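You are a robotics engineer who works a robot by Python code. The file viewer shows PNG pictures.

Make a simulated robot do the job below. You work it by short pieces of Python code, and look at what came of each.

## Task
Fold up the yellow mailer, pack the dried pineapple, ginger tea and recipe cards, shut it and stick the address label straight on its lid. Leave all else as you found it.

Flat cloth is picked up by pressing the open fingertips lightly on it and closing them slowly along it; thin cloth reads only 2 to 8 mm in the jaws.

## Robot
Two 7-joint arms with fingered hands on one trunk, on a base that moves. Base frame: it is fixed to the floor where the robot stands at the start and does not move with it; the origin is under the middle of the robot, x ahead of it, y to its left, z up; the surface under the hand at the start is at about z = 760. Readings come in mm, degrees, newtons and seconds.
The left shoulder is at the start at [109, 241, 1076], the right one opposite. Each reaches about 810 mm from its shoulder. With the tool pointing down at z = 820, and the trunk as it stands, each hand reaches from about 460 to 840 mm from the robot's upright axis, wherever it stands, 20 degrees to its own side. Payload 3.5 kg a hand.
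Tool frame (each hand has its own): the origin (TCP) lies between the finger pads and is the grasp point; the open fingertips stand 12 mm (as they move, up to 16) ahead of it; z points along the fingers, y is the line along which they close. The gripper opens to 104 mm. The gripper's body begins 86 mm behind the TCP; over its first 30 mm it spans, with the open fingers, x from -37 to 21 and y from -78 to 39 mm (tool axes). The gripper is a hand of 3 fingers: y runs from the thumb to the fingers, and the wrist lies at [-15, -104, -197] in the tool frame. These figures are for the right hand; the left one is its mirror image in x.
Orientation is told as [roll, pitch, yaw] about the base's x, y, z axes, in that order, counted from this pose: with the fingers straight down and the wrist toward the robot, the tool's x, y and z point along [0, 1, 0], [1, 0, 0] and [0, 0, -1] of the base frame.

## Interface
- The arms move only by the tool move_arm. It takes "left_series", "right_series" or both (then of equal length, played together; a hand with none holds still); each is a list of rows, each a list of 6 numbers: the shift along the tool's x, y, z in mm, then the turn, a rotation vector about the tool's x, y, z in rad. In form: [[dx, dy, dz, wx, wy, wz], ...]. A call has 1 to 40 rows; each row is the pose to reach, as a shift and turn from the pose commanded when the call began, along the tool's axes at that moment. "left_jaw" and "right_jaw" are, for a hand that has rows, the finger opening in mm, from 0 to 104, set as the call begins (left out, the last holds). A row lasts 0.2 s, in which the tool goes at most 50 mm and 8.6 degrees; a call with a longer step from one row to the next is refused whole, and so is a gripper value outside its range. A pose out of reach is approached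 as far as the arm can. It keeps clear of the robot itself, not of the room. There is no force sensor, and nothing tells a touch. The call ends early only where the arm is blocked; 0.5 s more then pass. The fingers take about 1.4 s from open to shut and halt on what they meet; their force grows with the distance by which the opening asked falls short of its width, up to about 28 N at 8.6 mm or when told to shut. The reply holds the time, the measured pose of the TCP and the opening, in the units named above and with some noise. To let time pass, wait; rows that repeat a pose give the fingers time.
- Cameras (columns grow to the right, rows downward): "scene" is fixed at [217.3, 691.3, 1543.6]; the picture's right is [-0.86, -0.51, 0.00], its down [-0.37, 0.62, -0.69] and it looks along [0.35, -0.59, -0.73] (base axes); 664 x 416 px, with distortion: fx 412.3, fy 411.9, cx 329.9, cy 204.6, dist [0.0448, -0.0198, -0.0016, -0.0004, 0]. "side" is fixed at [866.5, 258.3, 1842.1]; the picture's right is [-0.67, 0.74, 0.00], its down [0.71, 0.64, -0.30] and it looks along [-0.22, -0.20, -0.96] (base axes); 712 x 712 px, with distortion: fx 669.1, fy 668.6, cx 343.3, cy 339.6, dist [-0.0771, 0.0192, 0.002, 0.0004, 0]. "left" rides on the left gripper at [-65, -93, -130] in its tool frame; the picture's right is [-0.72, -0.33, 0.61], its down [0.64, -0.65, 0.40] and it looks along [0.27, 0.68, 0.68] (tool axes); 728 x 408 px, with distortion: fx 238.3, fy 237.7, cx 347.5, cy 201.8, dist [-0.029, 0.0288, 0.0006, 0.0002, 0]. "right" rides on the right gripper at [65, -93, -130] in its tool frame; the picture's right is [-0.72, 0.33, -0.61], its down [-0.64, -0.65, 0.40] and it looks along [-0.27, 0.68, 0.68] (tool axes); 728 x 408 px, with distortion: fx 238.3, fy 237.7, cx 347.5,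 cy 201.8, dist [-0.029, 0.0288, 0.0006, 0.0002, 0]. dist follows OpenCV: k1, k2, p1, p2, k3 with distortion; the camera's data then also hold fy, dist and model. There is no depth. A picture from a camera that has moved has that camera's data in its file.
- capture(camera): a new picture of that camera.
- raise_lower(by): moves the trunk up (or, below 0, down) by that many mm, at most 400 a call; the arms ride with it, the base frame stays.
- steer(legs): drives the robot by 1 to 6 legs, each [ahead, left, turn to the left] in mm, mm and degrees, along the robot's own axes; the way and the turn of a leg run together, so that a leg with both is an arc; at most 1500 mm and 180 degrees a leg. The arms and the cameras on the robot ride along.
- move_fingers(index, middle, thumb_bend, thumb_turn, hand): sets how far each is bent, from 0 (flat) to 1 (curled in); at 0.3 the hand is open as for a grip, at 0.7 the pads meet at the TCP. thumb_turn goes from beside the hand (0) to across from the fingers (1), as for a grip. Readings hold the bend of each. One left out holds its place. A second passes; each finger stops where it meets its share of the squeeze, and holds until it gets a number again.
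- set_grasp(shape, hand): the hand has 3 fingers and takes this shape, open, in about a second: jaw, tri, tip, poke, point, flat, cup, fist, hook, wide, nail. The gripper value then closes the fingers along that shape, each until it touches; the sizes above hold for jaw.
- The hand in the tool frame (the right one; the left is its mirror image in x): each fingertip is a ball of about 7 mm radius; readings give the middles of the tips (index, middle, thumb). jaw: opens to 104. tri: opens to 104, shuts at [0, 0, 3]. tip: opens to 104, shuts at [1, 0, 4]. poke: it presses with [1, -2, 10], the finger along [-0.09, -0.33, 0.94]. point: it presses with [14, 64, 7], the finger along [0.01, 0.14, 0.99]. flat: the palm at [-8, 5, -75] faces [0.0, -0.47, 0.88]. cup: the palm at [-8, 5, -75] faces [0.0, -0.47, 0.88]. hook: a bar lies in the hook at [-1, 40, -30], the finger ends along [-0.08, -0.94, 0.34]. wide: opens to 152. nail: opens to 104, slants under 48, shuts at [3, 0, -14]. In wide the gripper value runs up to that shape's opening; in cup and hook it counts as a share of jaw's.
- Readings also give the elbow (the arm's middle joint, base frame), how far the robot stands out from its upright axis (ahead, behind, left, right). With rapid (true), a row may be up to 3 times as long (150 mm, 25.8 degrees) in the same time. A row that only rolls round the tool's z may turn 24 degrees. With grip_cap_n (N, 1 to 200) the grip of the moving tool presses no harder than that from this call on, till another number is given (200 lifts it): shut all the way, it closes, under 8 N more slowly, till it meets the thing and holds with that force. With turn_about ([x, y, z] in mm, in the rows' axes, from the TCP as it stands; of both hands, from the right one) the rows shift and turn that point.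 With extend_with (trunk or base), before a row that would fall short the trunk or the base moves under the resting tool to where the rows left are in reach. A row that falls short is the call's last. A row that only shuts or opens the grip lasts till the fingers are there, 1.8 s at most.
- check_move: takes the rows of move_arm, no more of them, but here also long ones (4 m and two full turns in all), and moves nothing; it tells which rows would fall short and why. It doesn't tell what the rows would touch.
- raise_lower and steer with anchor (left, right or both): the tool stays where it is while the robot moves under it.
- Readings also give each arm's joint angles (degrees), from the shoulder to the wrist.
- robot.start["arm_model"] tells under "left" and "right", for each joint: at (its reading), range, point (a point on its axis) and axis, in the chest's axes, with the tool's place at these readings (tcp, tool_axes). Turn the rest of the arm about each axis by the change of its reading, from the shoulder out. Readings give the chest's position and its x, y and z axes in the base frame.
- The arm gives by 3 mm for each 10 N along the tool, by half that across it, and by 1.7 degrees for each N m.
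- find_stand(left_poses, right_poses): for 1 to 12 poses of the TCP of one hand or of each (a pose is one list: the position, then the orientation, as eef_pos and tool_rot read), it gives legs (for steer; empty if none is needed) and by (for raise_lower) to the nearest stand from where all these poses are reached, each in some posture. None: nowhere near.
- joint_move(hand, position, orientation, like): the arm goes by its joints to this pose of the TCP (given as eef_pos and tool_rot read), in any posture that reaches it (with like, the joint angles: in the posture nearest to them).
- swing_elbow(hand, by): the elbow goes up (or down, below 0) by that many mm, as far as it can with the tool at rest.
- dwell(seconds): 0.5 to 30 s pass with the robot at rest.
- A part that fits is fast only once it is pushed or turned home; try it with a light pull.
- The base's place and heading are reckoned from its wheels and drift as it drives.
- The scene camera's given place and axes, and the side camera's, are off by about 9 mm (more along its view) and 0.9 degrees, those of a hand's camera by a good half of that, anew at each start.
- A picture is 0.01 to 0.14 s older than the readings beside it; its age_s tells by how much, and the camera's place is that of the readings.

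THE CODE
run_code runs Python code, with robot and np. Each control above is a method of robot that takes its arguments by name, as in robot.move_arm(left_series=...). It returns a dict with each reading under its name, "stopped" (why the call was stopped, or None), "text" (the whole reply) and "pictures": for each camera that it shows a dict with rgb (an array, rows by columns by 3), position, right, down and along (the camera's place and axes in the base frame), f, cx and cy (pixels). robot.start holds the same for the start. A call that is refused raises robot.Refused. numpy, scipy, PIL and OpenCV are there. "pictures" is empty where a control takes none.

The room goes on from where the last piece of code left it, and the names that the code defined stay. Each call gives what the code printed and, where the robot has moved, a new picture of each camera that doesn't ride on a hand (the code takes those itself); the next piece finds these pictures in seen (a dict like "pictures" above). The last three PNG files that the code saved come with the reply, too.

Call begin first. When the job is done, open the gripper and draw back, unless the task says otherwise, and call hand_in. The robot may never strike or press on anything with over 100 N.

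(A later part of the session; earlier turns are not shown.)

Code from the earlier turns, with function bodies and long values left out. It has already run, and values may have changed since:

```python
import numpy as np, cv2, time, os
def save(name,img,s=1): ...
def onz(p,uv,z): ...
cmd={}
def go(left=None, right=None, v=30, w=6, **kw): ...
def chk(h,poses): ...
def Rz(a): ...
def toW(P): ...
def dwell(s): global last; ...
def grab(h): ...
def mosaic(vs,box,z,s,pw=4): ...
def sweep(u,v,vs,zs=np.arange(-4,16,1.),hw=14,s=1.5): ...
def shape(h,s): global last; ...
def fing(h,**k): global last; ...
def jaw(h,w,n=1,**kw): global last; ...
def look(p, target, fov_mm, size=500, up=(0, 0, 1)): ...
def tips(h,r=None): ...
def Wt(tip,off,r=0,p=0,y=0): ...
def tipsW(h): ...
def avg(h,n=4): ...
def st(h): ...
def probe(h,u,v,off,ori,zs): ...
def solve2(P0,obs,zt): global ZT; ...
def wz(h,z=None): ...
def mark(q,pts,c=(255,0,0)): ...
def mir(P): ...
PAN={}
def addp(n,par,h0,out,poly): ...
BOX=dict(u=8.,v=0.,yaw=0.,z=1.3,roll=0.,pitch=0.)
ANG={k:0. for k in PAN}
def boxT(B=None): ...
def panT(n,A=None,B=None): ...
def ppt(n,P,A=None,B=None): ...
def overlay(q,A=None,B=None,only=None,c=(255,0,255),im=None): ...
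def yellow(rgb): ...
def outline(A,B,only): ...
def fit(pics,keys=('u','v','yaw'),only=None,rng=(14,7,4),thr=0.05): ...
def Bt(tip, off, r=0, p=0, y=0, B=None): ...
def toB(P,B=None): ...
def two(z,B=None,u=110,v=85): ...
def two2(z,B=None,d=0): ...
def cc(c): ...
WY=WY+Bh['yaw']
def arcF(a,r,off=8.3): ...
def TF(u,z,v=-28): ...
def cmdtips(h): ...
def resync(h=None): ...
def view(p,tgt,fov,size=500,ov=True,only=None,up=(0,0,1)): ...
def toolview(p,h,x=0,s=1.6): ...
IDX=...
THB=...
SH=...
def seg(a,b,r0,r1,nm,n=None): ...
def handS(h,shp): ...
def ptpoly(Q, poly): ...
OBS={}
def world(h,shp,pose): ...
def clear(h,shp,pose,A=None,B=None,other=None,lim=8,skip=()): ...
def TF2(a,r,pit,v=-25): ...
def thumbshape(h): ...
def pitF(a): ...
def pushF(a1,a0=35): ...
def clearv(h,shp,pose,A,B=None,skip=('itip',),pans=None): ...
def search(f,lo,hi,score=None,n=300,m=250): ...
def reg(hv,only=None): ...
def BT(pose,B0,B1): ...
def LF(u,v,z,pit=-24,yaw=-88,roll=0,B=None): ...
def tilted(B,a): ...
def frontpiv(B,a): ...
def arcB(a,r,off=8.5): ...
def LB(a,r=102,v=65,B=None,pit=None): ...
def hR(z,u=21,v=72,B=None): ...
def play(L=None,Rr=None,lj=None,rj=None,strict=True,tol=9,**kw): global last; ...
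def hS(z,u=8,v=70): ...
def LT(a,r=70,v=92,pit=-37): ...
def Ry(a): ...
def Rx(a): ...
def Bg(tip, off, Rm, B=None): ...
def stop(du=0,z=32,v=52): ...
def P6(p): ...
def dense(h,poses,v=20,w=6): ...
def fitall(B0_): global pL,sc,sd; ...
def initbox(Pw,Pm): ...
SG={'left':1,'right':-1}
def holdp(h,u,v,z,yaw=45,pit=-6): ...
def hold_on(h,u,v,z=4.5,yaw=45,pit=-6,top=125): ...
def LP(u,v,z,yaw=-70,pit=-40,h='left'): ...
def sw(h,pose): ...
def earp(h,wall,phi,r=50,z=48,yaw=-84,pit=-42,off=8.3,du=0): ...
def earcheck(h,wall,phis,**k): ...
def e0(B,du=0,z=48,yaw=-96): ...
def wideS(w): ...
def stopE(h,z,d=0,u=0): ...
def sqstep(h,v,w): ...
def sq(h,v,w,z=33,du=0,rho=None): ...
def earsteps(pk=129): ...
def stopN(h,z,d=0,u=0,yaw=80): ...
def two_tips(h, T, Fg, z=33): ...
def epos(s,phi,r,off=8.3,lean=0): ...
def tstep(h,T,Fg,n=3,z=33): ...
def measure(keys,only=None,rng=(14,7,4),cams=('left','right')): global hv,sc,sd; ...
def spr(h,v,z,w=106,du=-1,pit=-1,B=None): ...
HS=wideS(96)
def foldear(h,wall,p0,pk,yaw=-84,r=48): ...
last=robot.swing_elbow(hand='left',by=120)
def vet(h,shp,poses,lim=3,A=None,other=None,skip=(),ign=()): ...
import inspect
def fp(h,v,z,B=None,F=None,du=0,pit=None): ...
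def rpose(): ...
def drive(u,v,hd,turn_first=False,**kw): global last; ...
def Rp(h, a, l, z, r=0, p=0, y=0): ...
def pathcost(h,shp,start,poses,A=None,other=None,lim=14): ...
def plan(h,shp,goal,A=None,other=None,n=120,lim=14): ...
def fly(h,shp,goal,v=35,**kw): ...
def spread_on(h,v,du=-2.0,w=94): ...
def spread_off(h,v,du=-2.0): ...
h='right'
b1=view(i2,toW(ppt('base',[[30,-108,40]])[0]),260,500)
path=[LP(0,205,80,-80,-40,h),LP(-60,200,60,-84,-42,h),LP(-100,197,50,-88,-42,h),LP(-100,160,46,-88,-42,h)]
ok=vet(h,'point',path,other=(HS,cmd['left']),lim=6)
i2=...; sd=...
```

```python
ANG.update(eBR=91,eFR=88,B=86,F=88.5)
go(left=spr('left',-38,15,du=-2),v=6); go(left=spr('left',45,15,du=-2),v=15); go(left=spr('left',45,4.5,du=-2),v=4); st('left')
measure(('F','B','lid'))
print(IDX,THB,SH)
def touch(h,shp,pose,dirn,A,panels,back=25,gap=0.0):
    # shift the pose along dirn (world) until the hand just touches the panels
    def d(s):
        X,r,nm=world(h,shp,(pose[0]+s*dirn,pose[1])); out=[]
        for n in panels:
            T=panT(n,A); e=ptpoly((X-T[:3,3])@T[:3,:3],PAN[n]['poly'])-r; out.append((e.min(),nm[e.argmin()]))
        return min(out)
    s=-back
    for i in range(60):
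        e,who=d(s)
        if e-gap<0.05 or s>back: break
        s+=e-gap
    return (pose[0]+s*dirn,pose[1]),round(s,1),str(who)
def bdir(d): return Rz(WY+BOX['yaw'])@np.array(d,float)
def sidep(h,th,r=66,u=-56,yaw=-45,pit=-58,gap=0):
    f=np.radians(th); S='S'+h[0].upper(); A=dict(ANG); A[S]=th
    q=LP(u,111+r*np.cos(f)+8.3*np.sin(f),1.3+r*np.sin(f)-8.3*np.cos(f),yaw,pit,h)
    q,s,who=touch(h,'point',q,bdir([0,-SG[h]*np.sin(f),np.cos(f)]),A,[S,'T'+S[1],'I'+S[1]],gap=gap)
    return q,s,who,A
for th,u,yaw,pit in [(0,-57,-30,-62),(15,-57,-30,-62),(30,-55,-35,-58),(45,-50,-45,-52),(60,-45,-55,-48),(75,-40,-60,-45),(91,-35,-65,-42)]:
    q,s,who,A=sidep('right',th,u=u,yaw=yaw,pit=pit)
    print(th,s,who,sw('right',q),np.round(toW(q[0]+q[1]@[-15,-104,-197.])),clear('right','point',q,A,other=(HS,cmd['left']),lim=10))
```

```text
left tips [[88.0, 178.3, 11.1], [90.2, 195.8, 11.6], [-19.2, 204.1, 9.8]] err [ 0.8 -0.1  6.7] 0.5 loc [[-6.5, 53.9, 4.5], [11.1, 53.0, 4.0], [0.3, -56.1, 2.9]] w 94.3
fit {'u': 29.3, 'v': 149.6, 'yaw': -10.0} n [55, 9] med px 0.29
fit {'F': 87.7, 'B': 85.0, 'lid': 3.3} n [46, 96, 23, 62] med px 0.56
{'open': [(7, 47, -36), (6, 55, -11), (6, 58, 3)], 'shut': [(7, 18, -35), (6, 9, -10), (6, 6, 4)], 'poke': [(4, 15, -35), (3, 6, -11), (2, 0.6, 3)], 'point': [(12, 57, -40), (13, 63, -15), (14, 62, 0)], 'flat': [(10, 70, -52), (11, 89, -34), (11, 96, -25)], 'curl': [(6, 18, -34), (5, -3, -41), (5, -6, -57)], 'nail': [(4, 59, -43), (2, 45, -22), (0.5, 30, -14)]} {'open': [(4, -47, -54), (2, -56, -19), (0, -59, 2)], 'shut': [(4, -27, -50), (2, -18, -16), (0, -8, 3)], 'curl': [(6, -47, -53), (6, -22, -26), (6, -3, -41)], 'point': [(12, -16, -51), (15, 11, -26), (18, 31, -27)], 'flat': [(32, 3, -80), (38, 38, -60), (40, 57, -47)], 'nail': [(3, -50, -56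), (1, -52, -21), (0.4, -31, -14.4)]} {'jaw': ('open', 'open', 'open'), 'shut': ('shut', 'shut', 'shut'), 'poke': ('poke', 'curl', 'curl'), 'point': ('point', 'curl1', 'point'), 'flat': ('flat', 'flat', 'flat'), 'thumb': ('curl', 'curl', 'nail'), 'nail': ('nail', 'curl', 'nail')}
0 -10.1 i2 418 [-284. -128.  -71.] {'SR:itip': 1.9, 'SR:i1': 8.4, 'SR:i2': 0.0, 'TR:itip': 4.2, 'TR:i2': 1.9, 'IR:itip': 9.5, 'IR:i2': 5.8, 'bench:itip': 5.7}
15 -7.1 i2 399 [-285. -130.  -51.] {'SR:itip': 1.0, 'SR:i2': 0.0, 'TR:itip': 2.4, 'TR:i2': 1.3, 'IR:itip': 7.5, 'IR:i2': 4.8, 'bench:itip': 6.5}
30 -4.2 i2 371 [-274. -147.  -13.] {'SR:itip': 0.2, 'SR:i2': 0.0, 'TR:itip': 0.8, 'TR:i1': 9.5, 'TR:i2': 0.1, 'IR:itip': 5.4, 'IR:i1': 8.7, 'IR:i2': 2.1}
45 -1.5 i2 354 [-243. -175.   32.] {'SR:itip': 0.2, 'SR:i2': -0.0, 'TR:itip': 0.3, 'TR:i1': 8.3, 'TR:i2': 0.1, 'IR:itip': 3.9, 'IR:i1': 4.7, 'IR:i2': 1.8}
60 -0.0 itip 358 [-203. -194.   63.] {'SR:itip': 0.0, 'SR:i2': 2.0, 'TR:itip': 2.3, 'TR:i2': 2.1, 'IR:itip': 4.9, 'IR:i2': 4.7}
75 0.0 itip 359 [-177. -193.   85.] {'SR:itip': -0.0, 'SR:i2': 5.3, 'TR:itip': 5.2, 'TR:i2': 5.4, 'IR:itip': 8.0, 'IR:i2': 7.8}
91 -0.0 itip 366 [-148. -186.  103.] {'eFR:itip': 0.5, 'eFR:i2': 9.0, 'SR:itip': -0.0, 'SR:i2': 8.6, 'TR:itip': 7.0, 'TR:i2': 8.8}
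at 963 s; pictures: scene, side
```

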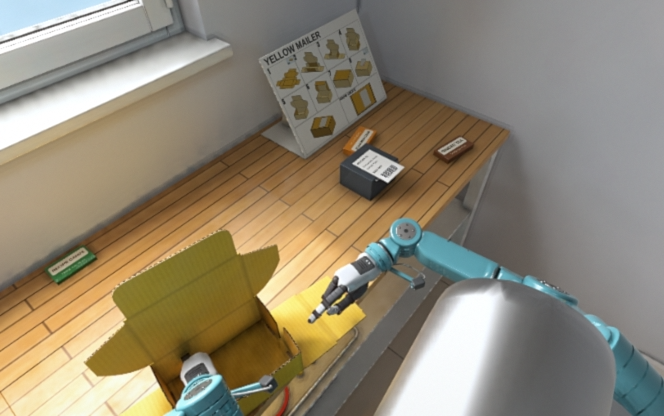

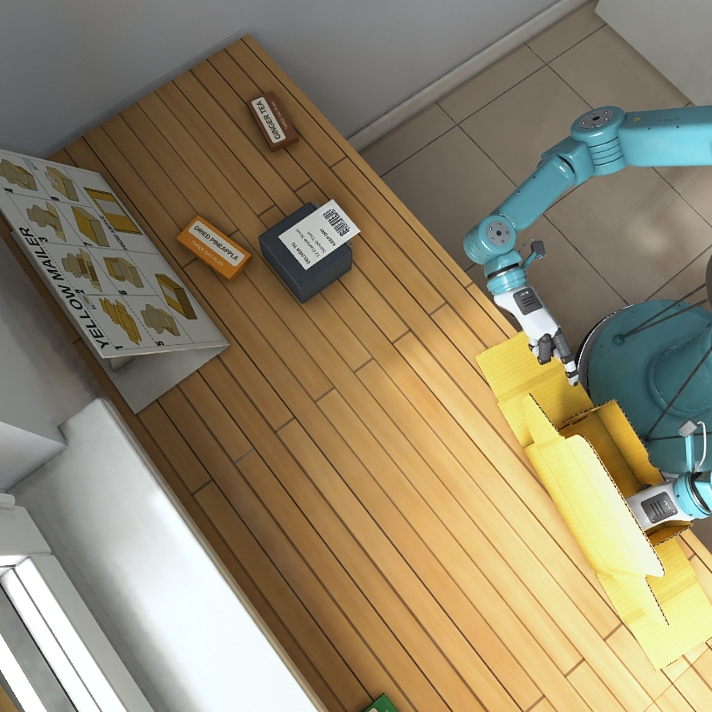

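```python
print([np.round(toW(onz(sd,px,0))) for px in ((597,10),(710,108))], np.round(toW(last['right_elbow'])))
h='right'
KEY=[(0,-58,-30,-62),(8,-58,-30,-62),(15,-57,-30,-62),(22,-56,-32,-60),(30,-55,-35,-58),(38,-52,-40,-55),(45,-50,-45,-52),(53,-47,-50,-50),(60,-45,-55,-48),(68,-42,-58,-46),(75,-40,-60,-45),(83,-38,-62,-43),(90,-36,-65,-42)]
lift=[sidep(h,th,u=u,yaw=yaw,pit=pit)[0] for th,u,yaw,pit in KEY]
q0=sidep(h,0,u=-58,yaw=-30,pit=-62,gap=4)[0]
pre=[LP(-100,200,60,-60,-50,h),LP(-110,205,-5,-35,-60,h),(q0[0]+bdir([-32,-18,0]),q0[1]),q0]
vet(h,'point',pre,other=(HS,cmd['left']),lim=6)
L=dense(h,pre+lift); print(len(L)); print(chk(h,L[:40])[:400])
```

```text
[array([[-1395.,  -896.,  -760.]]), array([[-1420.,  -373.,  -760.]])] [-344. -280.  114.]
right 14 rows {'SR:itip': (5.8, 13), 'SR:i2': (4.0, 13), 'TR:i2': (5.7, 13)} OK
27
every row is in reach
right fingertips at the last pose, as now bent (base frame): [[452.0, 430.0, 827.0], [404.0, 351.0, 824.0], [420.0, 404.0, 827.0]]
at 963 s; pictures: scene, side
```

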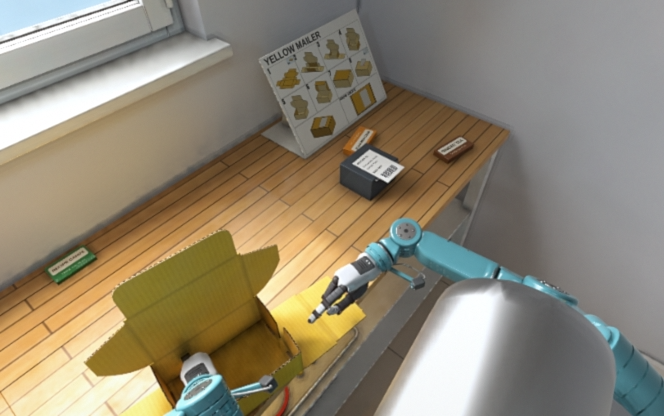

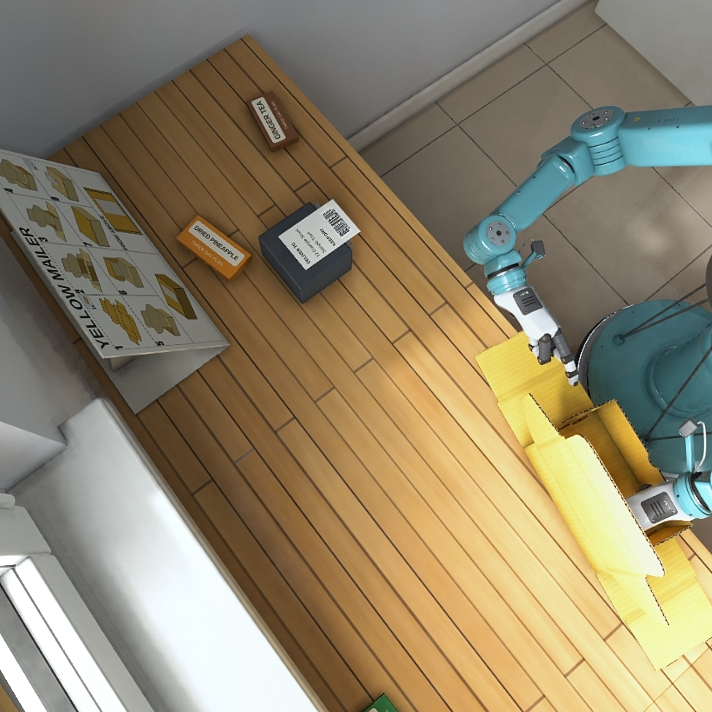

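```python
go(right=pre[:3],v=22); go(right=pre[3],v=8); st(h)
i2=cc('right'); b0=view(i2,toW(ppt('base',[[-60,-175,0]])[0]),200,500)
go(right=lift[:5],v=5,w=2); st(h); st('left'); ANG['SR']=30
sd=cc('side'); sc=cc('scene'); i2=cc('right'); i1=cc('left')
fit([sd,sc,i1,i2],keys=('SR',),only=['SR','TR','IR'],rng=(14,7,4))
tg=toW(ppt('base',[[0,-170,40]])[0])
save('a.png',np.hstack([b0,view(i2,tg,300,500),view(sc,tg,350,500)]))
```

```text
right tips [[-58.7, -16.2, -21.6], [-127.9, -67.4, -55.0], [-96.2, -26.0, -36.2]] err [-0.  -1.6 -0.2] 0.1 loc [[14.1, 61.6, 0.0], [-10.5, -6.6, -57.2], [17.7, 30.6, -27.2]] w 95.8
right tips [[-56.8, -14.6, 21.0], [-123.1, -71.6, -5.6], [-93.9, -27.1, 10.1]] err [-1.3 -1.1 -1.2] 0.3 loc [[13.6, 60.5, 0.0], [-10.5, -6.6, -57.2], [17.7, 30.6, -27.2]] w 95.8
left tips [[88.3, 178.8, 10.8], [92.3, 195.9, 11.3], [-16.9, 203.4, 10.1]] err [1.1 0.4 6.6] 0.3 loc [[-6.5, 53.9, 4.5], [11.1, 54.9, 4.1], [-0.5, -54.0, 2.8]] w 93.2
fit {'SR': 26.9} n [49, 36, 0, 1] med px 0.51
at 970 s; pictures: scene, side, a.png
```

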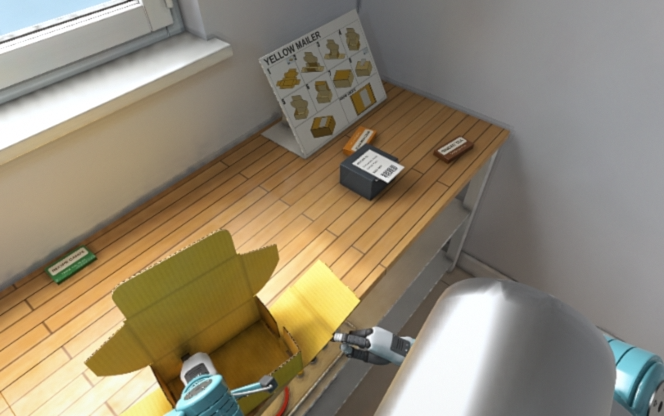

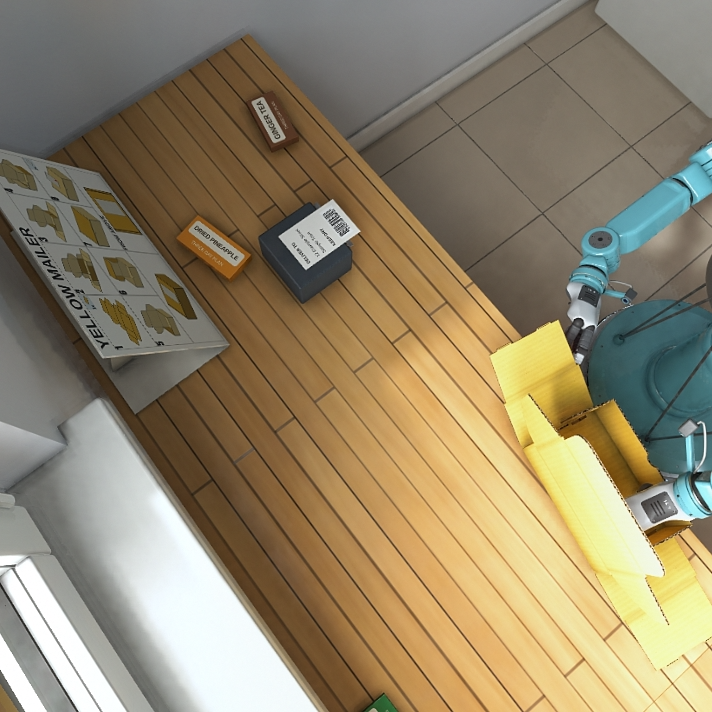

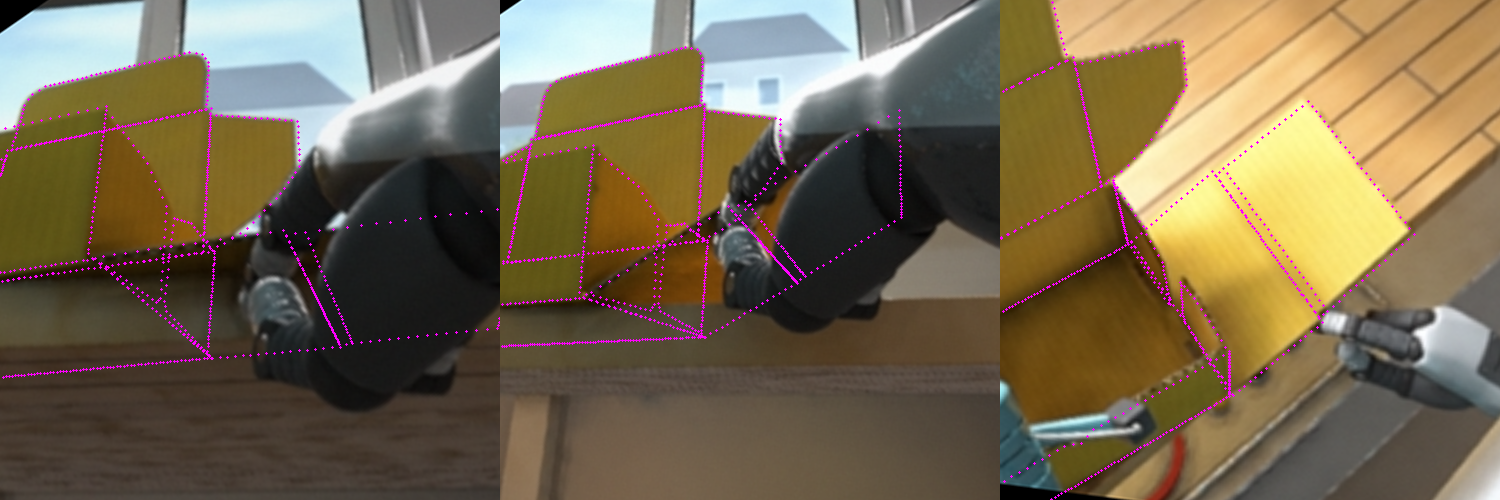

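```python
def snap(keys,only,tgb,fov=320,name='a.png',rng=(14,7,4),thr=0.04,cams=('side','scene','left','right'),ov=True,size=450):
    global P4
    P4={c:cc(c) for c in cams}
    if keys: fit(list(P4.values()),keys=keys,only=only,rng=rng,thr=thr)
    tg=toW(ppt('base',[tgb])[0])
    save(name,np.hstack([view(P4[c],tg,fov,size,ov=ov,up=(Rz(WY)@[1,0,0] if c=='side' else (0,0,1))) for c in cams]))
go(right=lift[5:10],v=6,w=2); ANG['SR']=66
snap(('SR',),['SR','TR','IR'],(0,-130,70),name='a.png')
go(right=lift[10:],v=5,w=2); ANG['SR']=88; st(h); st('left')
snap(('SR',),['SR','TR','IR'],(0,-110,80),name='b.png')
```

```text
fit {'SR': 67.9} n [39, 49, 0, 4] med px 0.6
right tips [[-24.9, 37.4, 67.4], [-56.3, -49.7, 63.6], [-52.0, 5.6, 66.3]] err [ 1.8 -0.9 -0.2] 0.1 loc [[13.9, 62.2, -0.1], [-10.5, -6.6, -57.2], [17.7, 30.6, -27.2]] w 0.1
left tips [[88.8, 177.8, 9.8], [92.0, 194.7, 11.2], [-17.6, 203.0, 9.3]] err [ 1.6 -0.6  5.5] 0.4 loc [[-6.5, 53.9, 4.5], [10.7, 54.1, 3.1], [-0.1, -55.3, 2.3]] w 90.5
fit {'SR': 91.2} n [17, 38, 0, 15] med px 0.82
at 975 s; pictures: scene, side, a.png, b.png
```

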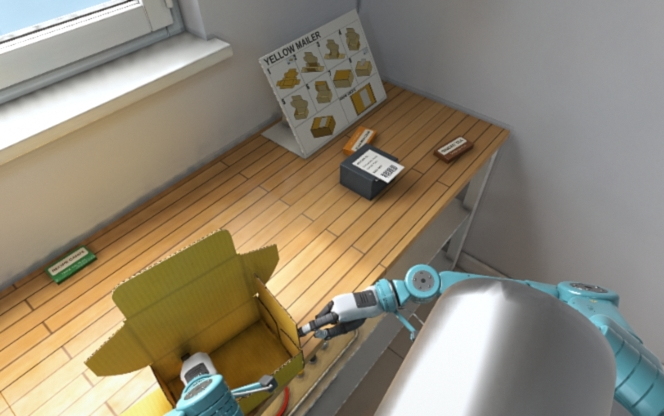

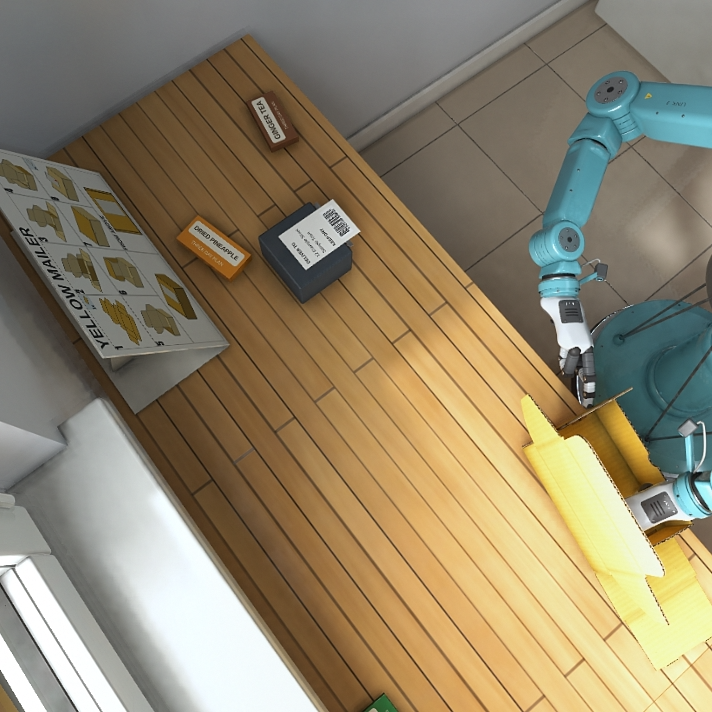

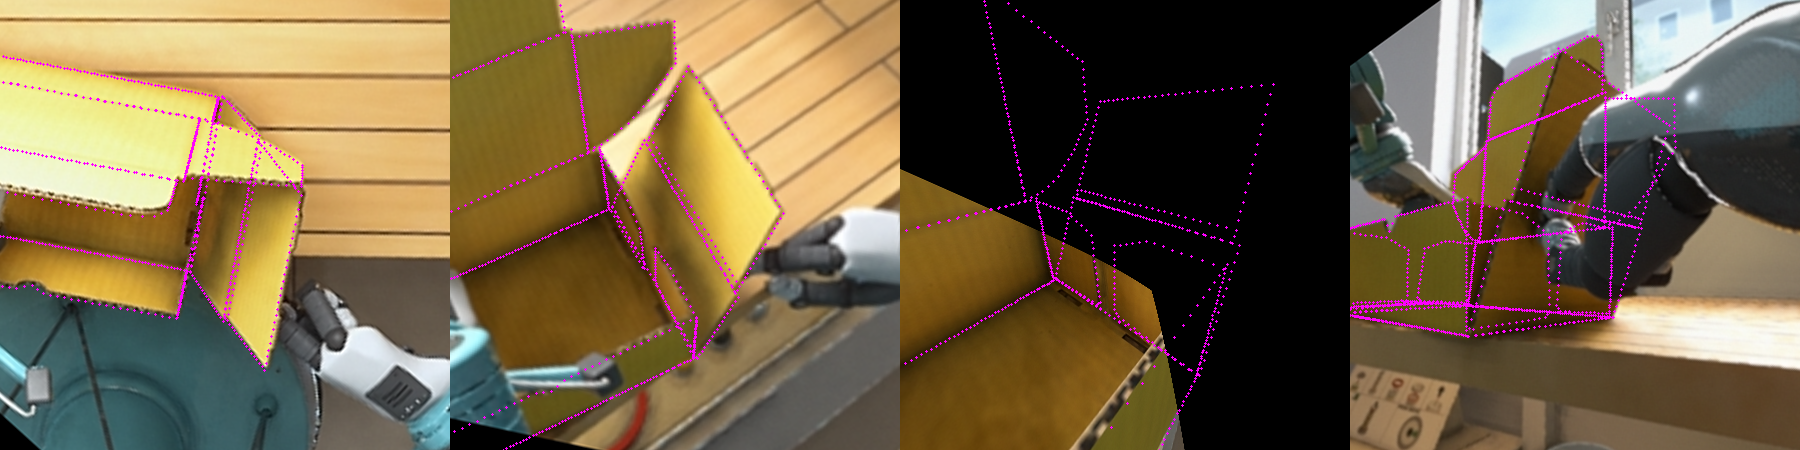

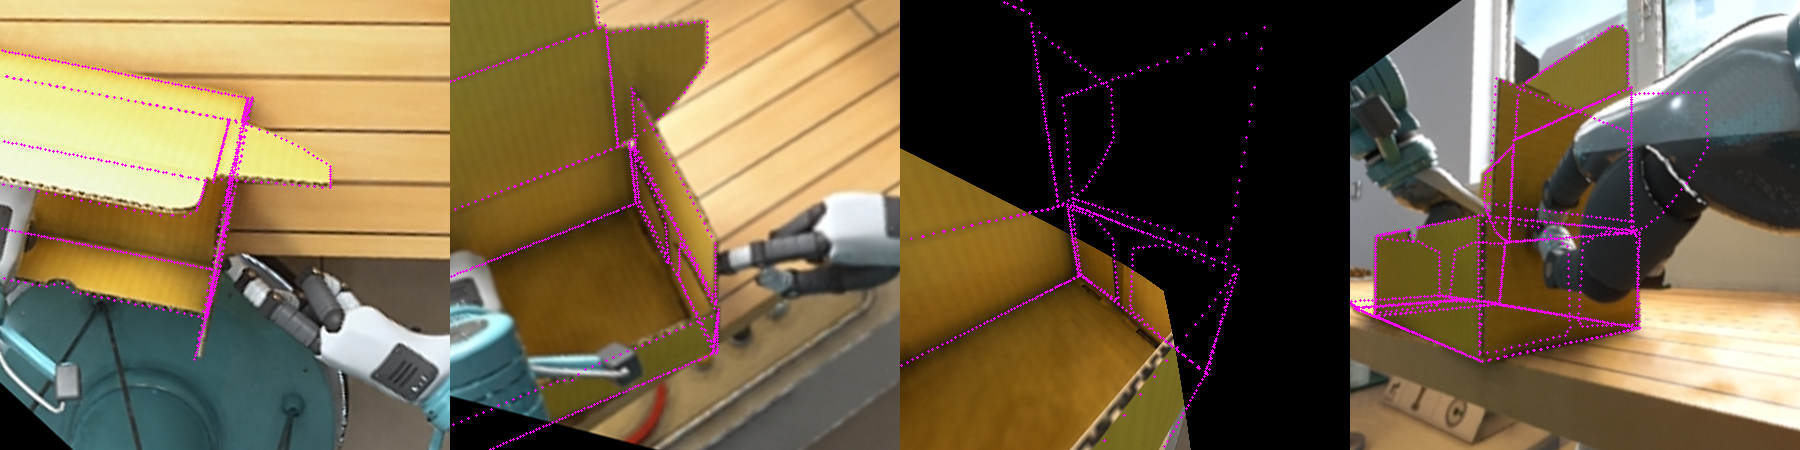

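```python
def rollA(h,th,phi,d=0):
    s=h[0].upper(); A=dict(ANG); A['S'+s]=th; A['T'+s]=phi/2+d; A['I'+s]=phi/2-d; return A
def ftip(th,phi,ri,off=8.3):
    a=np.radians(th); b=a+np.radians(phi/2); c=a+np.radians(phi)
    e=lambda t:np.array([np.cos(t),np.sin(t)])
    return np.array([111,1.3])+80.5*e(a)+7.5*e(b)+ri*e(c)+off*np.array([np.sin(c),-np.cos(c)])
def rollp(h,th,phi,ri,pit,w,u=-5,off=8.3):
    v,z=ftip(th,phi,ri,off); return Bt((u,v*SG[h],z),(2.5*SG[h],6.5+w/2,4),0,pit,-90*SG[h])
def rollC(h,phi,ri,zt,u=-5,gap=0.3,th=90):
    f=ftip(th,phi,ri); t=np.array([111+8.6+gap+zt/np.tan(np.radians(th)),zt]); d=f-t
    pit=-np.degrees(np.arctan2(d[1],-d[0])); w=np.linalg.norm(d)-14.5
    return rollp(h,th,phi,ri,pit,w,u),w,pit
ANG['SR']=90
CS=[(90,51,42),(105,50,41),(120,49,40),(135,48,39),(150,47,38),(160,46,37),(170,45.5,37),(180,45,37)]
for phi,ri,zt in CS:
    q,w,pit=rollC(h,phi,ri,zt); A=rollA(h,90,phi)
    print(phi,round(w,1),round(pit,1),sw(h,q),clear(h,wideS(w),q,A,other=(HS,cmd['left']),lim=7),clear('left',HS,cmd['left'],A,lim=10,skip=('itip','mtip','ttip','t2','t1')))
q,w0,p0=rollC(h,*CS[0])
AB=[(50,0,64,-58),(60,8,63,-55),(70,16,62,-52),(80,24,61,-48),(90,35,58,-44),(90,50,56,p0),(90,65,54,p0),(90,78,52.5,p0),(90,90,51,p0)]
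for th,phi,ri,pit in AB:
    q=rollp(h,th,phi,ri,pit,w0); A=rollA(h,th,phi)
    print(th,phi,sw(h,q),clear(h,wideS(w0),q,A,other=(HS,cmd['left']),lim=7),clear('left',HS,cmd['left'],A,lim=10,skip=('itip','mtip','ttip','t2','t1')))
L=[rollp(h,th,phi,ri,pit,w0) for th,phi,ri,pit in AB]+[rollC(h,*c)[0] for c in CS]
print(chk(h,dense(h,L)[:40])[:400], len(dense(h,L)))
```

```text
90 69.8 -39.3 442 {'eFR:ttip': 1.6, 'SR:ttip': 0.8, 'IR:mtip': 0.3, 'IR:itip': 0.2} {'base:i2': 9.2, 'B:m1': 7.0, 'B:m2': 5.7}
105 62.3 -31.8 436 {'eFR:ttip': 1.4, 'SR:ttip': 0.6, 'IR:mtip': 0.4, 'IR:itip': 0.0} {'base:i2': 9.2, 'B:m1': 7.0, 'B:m2': 5.7}
120 53.6 -24.5 431 {'eFR:ttip': 1.2, 'SR:ttip': 0.5, 'IR:mtip': 0.4, 'IR:itip': -0.1} {'base:i2': 9.2, 'B:m1': 7.0, 'B:m2': 5.7}
135 43.9 -17.6 429 {'eFR:ttip': 1.1, 'SR:ttip': 0.3, 'IR:mtip': 0.4, 'IR:itip': -0.2, 'IR:i2': 6.1} {'base:i2': 9.2, 'B:m1': 7.0, 'B:m2': 5.7}
150 33.2 -11.1 428 {'eFR:ttip': 1.0, 'SR:ttip': 0.2, 'IR:mtip': 0.5, 'IR:itip': -0.4, 'IR:i2': 4.7} {'base:i2': 9.2, 'B:m1': 7.0, 'B:m2': 5.7}
160 25.7 -8.2 428 {'eFR:ttip': 1.0, 'SR:ttip': 0.2, 'IR:mtip': 0.5, 'IR:itip': -0.4, 'IR:i2': 3.4} {'base:i2': 9.2, 'B:m1': 7.0, 'B:m2': 5.7}
170 18.0 -3.7 428 {'eFR:ttip': 0.9, 'SR:ttip': 0.2, 'IR:mtip': 0.5, 'IR:itip': -0.5, 'IR:i2': 2.5} {'base:i2': 9.2, 'B:m1': 7.0, 'B:m2': 5.7}
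180 10.2 0.5 429 {'eFR:itip': 6.0, 'eFR:ttip': 0.9, 'eBR:mtip': 4.6, 'SR:ttip': 0.2, 'IR:mtip': 0.5, 'IR:itip': -0.5, 'IR:i2': 1.5} {'base:i2': 9.2, 'B:m1': 7.0, 'B:m2': 5.7}
50 0 497 {'IR:mtip': -2.0, 'IR:itip': 0.7, 'IR:m2': -1.6, 'IR:i2': 5.5} {'base:i2': 9.2, 'B:m1': 7.0, 'B:m2': 5.7}
60 8 473 {'IR:mtip': -0.4, 'IR:itip': 0.8, 'IR:m2': 2.4} {'base:i2': 9.2, 'B:m1': 7.0, 'B:m2': 5.7}
70 16 455 {'IR:mtip': -0.3, 'IR:itip': 0.8, 'IR:m2': 6.7} {'base:i2': 9.2, 'B:m1': 7.0, 'B:m2': 5.7}
80 24 441 {'IR:mtip': -0.2, 'IR:itip': 0.8} {'base:i2': 9.2, 'B:m1': 7.0, 'B:m2': 5.7}
90 35 434 {'IR:mtip': -0.1, 'IR:itip': 0.8} {'base:i2': 9.2, 'B:m1': 7.0, 'B:m2': 5.7}
90 50 430 {'IR:mtip': -0.0, 'IR:itip': 0.7} {'base:i2': 9.2, 'B:m1': 7.0, 'B:m2': 5.7}
90 65 434 {'IR:mtip': 0.1, 'IR:itip': 0.5} {'base:i2': 9.2, 'B:m1': 7.0, 'B:m2': 5.7}
90 78 438 {'eFR:ttip': 3.5, 'SR:ttip': 2.8, 'IR:mtip': 0.2, 'IR:itip': 0.4} {'base:i2': 9.2, 'B:m1': 7.0, 'B:m2': 5.7}
90 90 442 {'eFR:ttip': 1.6, 'SR:ttip': 0.8, 'IR:mtip': 0.3, 'IR:itip': 0.2} {'base:i2': 9.2, 'B:m1': 7.0, 'B:m2': 5.7}
every row is in reach
right fingertips at the last pose, as now bent (base frame): [[492.0, 496.0, 800.0], [490.0, 422.0, 858.0], [477.0, 467.0, 828.0]] 29
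at 975 s; pictures: scene, side
```

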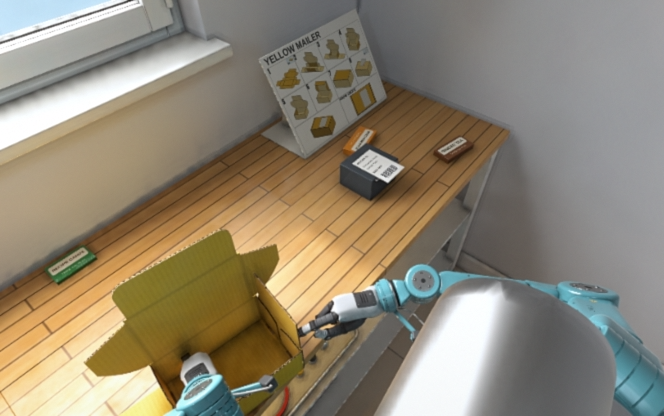

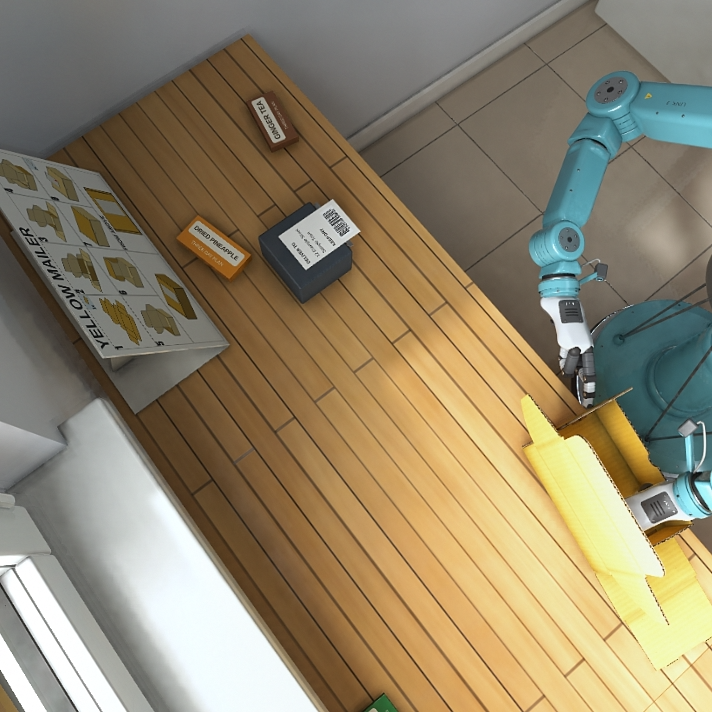

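```python
go(right=lift[5:12][::-1],v=8,w=2)
q=lift[5]; go(right=(q[0]+bdir([-45,-45,5]),q[1]),v=15)
ANG['SR']=54
go(right=LP(-90,300,70,-60,-50,h),v=25)
shape(h,'jaw'); dwell(1.5); jaw(h,round(w0)); dwell(1.5); st(h)
snap(('SR',),['SR','TR','IR'],(0,-150,70),rng=(24,12,5),name='a.png',fov=380)
```

```text
right tips [[-112.0, -142.6, 53.3], [-99.1, -153.2, 53.6], [-143.4, -189.2, -11.2]] err [-0.5 -0.   1. ] 0.1 loc [[6.0, 42.3, 4.1], [-10.7, 42.6, 4.0], [0.2, -43.0, 2.7]] w 69.6
fit {'SR': 53.1} n [49, 48, 0, 5] med px 0.65
at 987 s; pictures: scene, side, a.png
```

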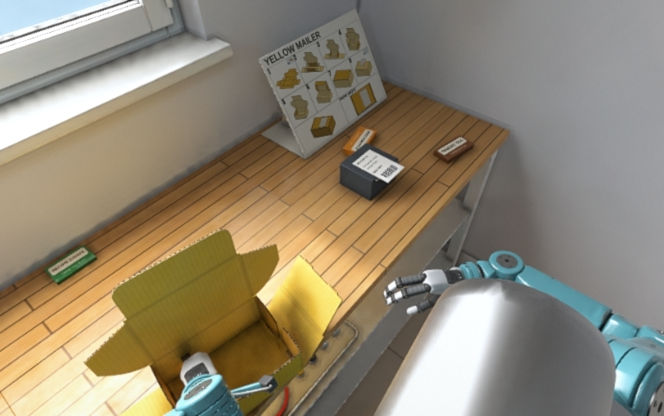

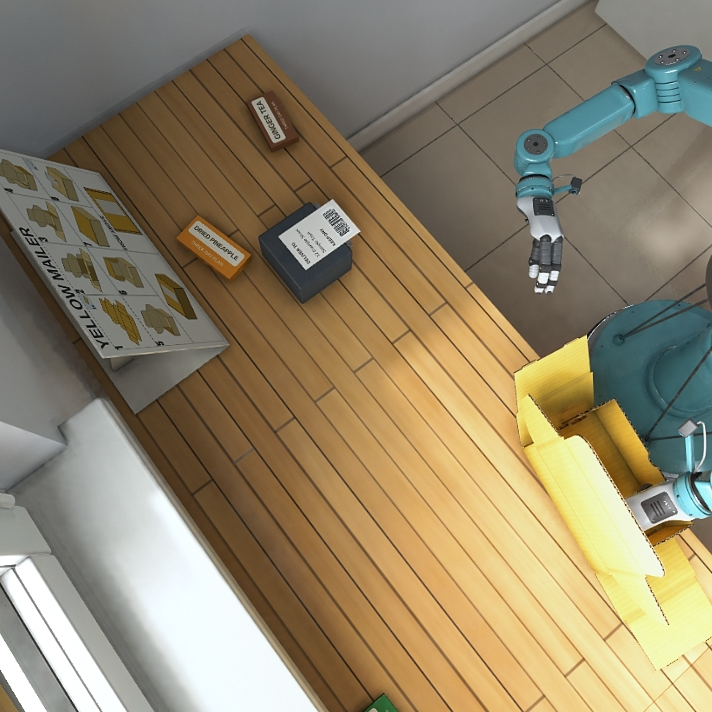

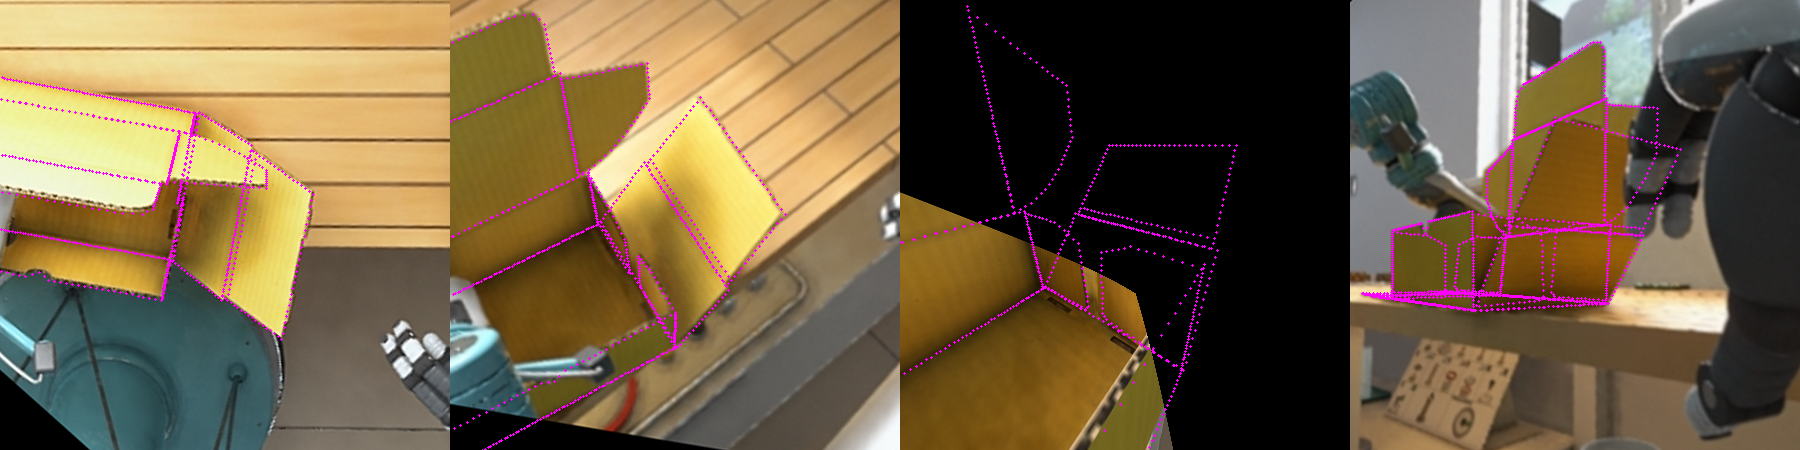

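```python
S0=wideS(w0)
q=rollp(h,53,0,64,-58,w0,off=24)
up=(cmd[h][0]+[0,0,45],cmd[h][1])
ok=vet(h,S0,[up,q],other=(HS,cmd['left']),lim=12)
if ok:
    go(right=[up,q],v=22); st(h)
    P=[rollp(h,th,phi,ri,pit,w0) for th,phi,ri,pit in [(53,0,64,-58)]+AB[1:6]]
    go(right=P,v=7,w=2); st(h); st('left')
    ANG.update(rollA(h,88,52))
    snap(('SR','TR','IR'),['SR','TR','IR'],(0,-100,80),rng=(14,7,4),name='a.png',fov=320)
```

```text
right 10 rows {} OK
right tips [[-22.1, -66.1, 109.4], [-5.6, -68.9, 109.8], [-24.4, -112.7, 37.8]] err [ 0.3 -0.3  0.4] 0.1 loc [[6.0, 42.3, 4.1], [-10.7, 42.6, 4.0], [0.2, -43.0, 2.7]] w 69.6
right tips [[2.9, 83.2, 132.0], [19.3, 80.4, 132.4], [-2.9, 16.5, 78.9]] err [-1.  -0.3  0.5] 0.3 loc [[6.0, 42.3, 4.1], [-10.7, 42.6, 4.0], [0.2, -43.0, 2.7]] w 70.4
left tips [[88.2, 177.6, 9.8], [92.0, 195.2, 10.0], [-15.7, 203.6, 9.7]] err [ 1.  -0.6  5.6] 0.3 loc [[-6.5, 53.9, 4.5], [11.5, 54.6, 4.3], [0.8, -52.9, 2.2]] w 89.1
fit {'SR': 90.2, 'TR': 33.2, 'IR': 14.3} n [22, 35, 0, 23] med px 0.36
at 995 s; pictures: scene, side, a.png
```

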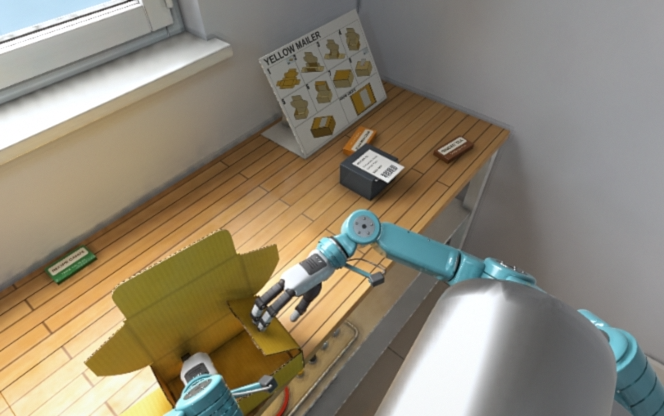

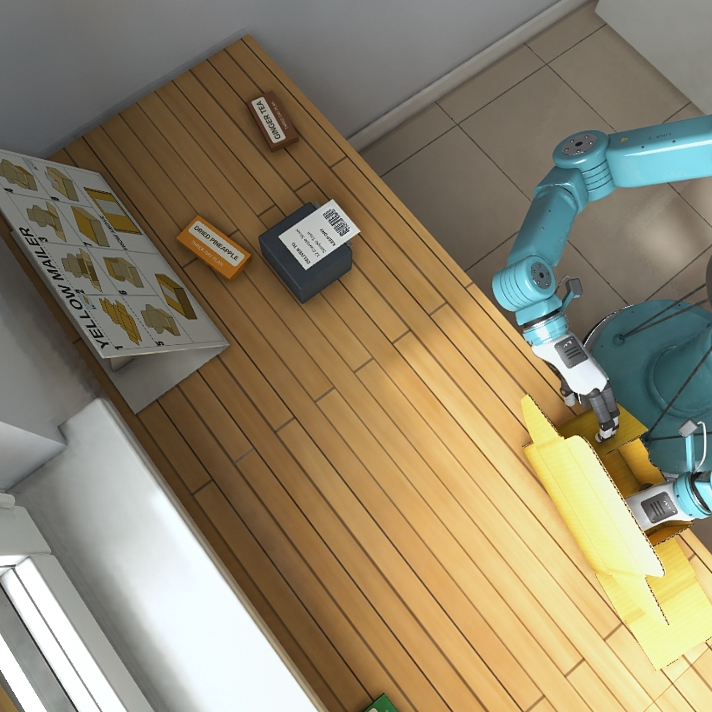

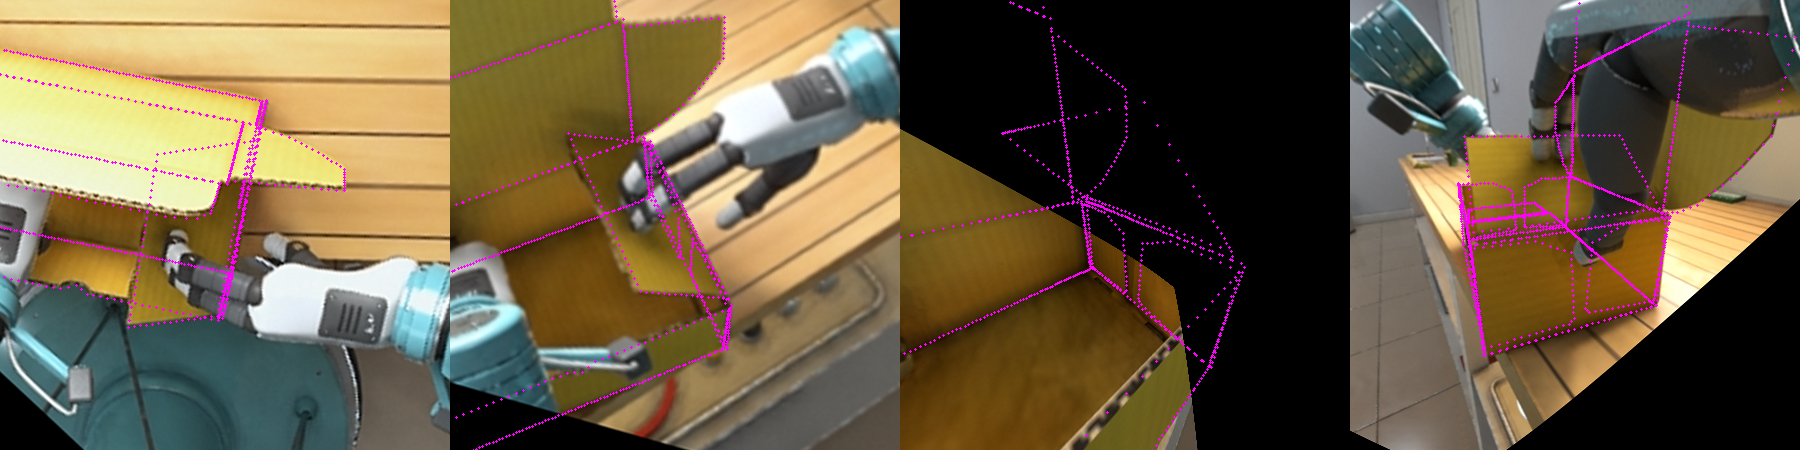

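```python
P=[rollp(h,th,phi,ri,pit,w0) for th,phi,ri,pit in AB[6:]]
go(right=P,v=5,w=2); st(h); st('left')
ANG.update(rollA(h,90,88))
snap(('SR','TR','IR','F'),['SR','TR','IR','F'],(0,-80,70),rng=(10,6,3),name='a.png',fov=240)
snap(None,None,(0,-80,70),name='b.png',fov=240,ov=False)
```

```text
right tips [[7.2, 99.7, 97.4], [23.6, 96.9, 97.7], [1.3, 33.0, 44.3]] err [0.5 0.9 1.4] 0.3 loc [[6.0, 42.3, 4.1], [-10.7, 42.6, 4.0], [0.2, -43.0, 2.7]] w 70.5
left tips [[88.9, 177.8, 9.8], [92.4, 195.4, 9.5], [-16.1, 202.3, 9.9]] err [ 1.8 -0.4  5.6] 0.4 loc [[-6.5, 53.9, 4.5], [11.4, 54.2, 4.8], [-1.0, -53.8, 2.0]] w 90.4
fit {'SR': 91.0, 'TR': 78.8, 'IR': 1.7, 'F': 87.5} n [27, 38, 36, 20] med px 0.56
at 997 s; pictures: scene, side, a.png, b.png
```

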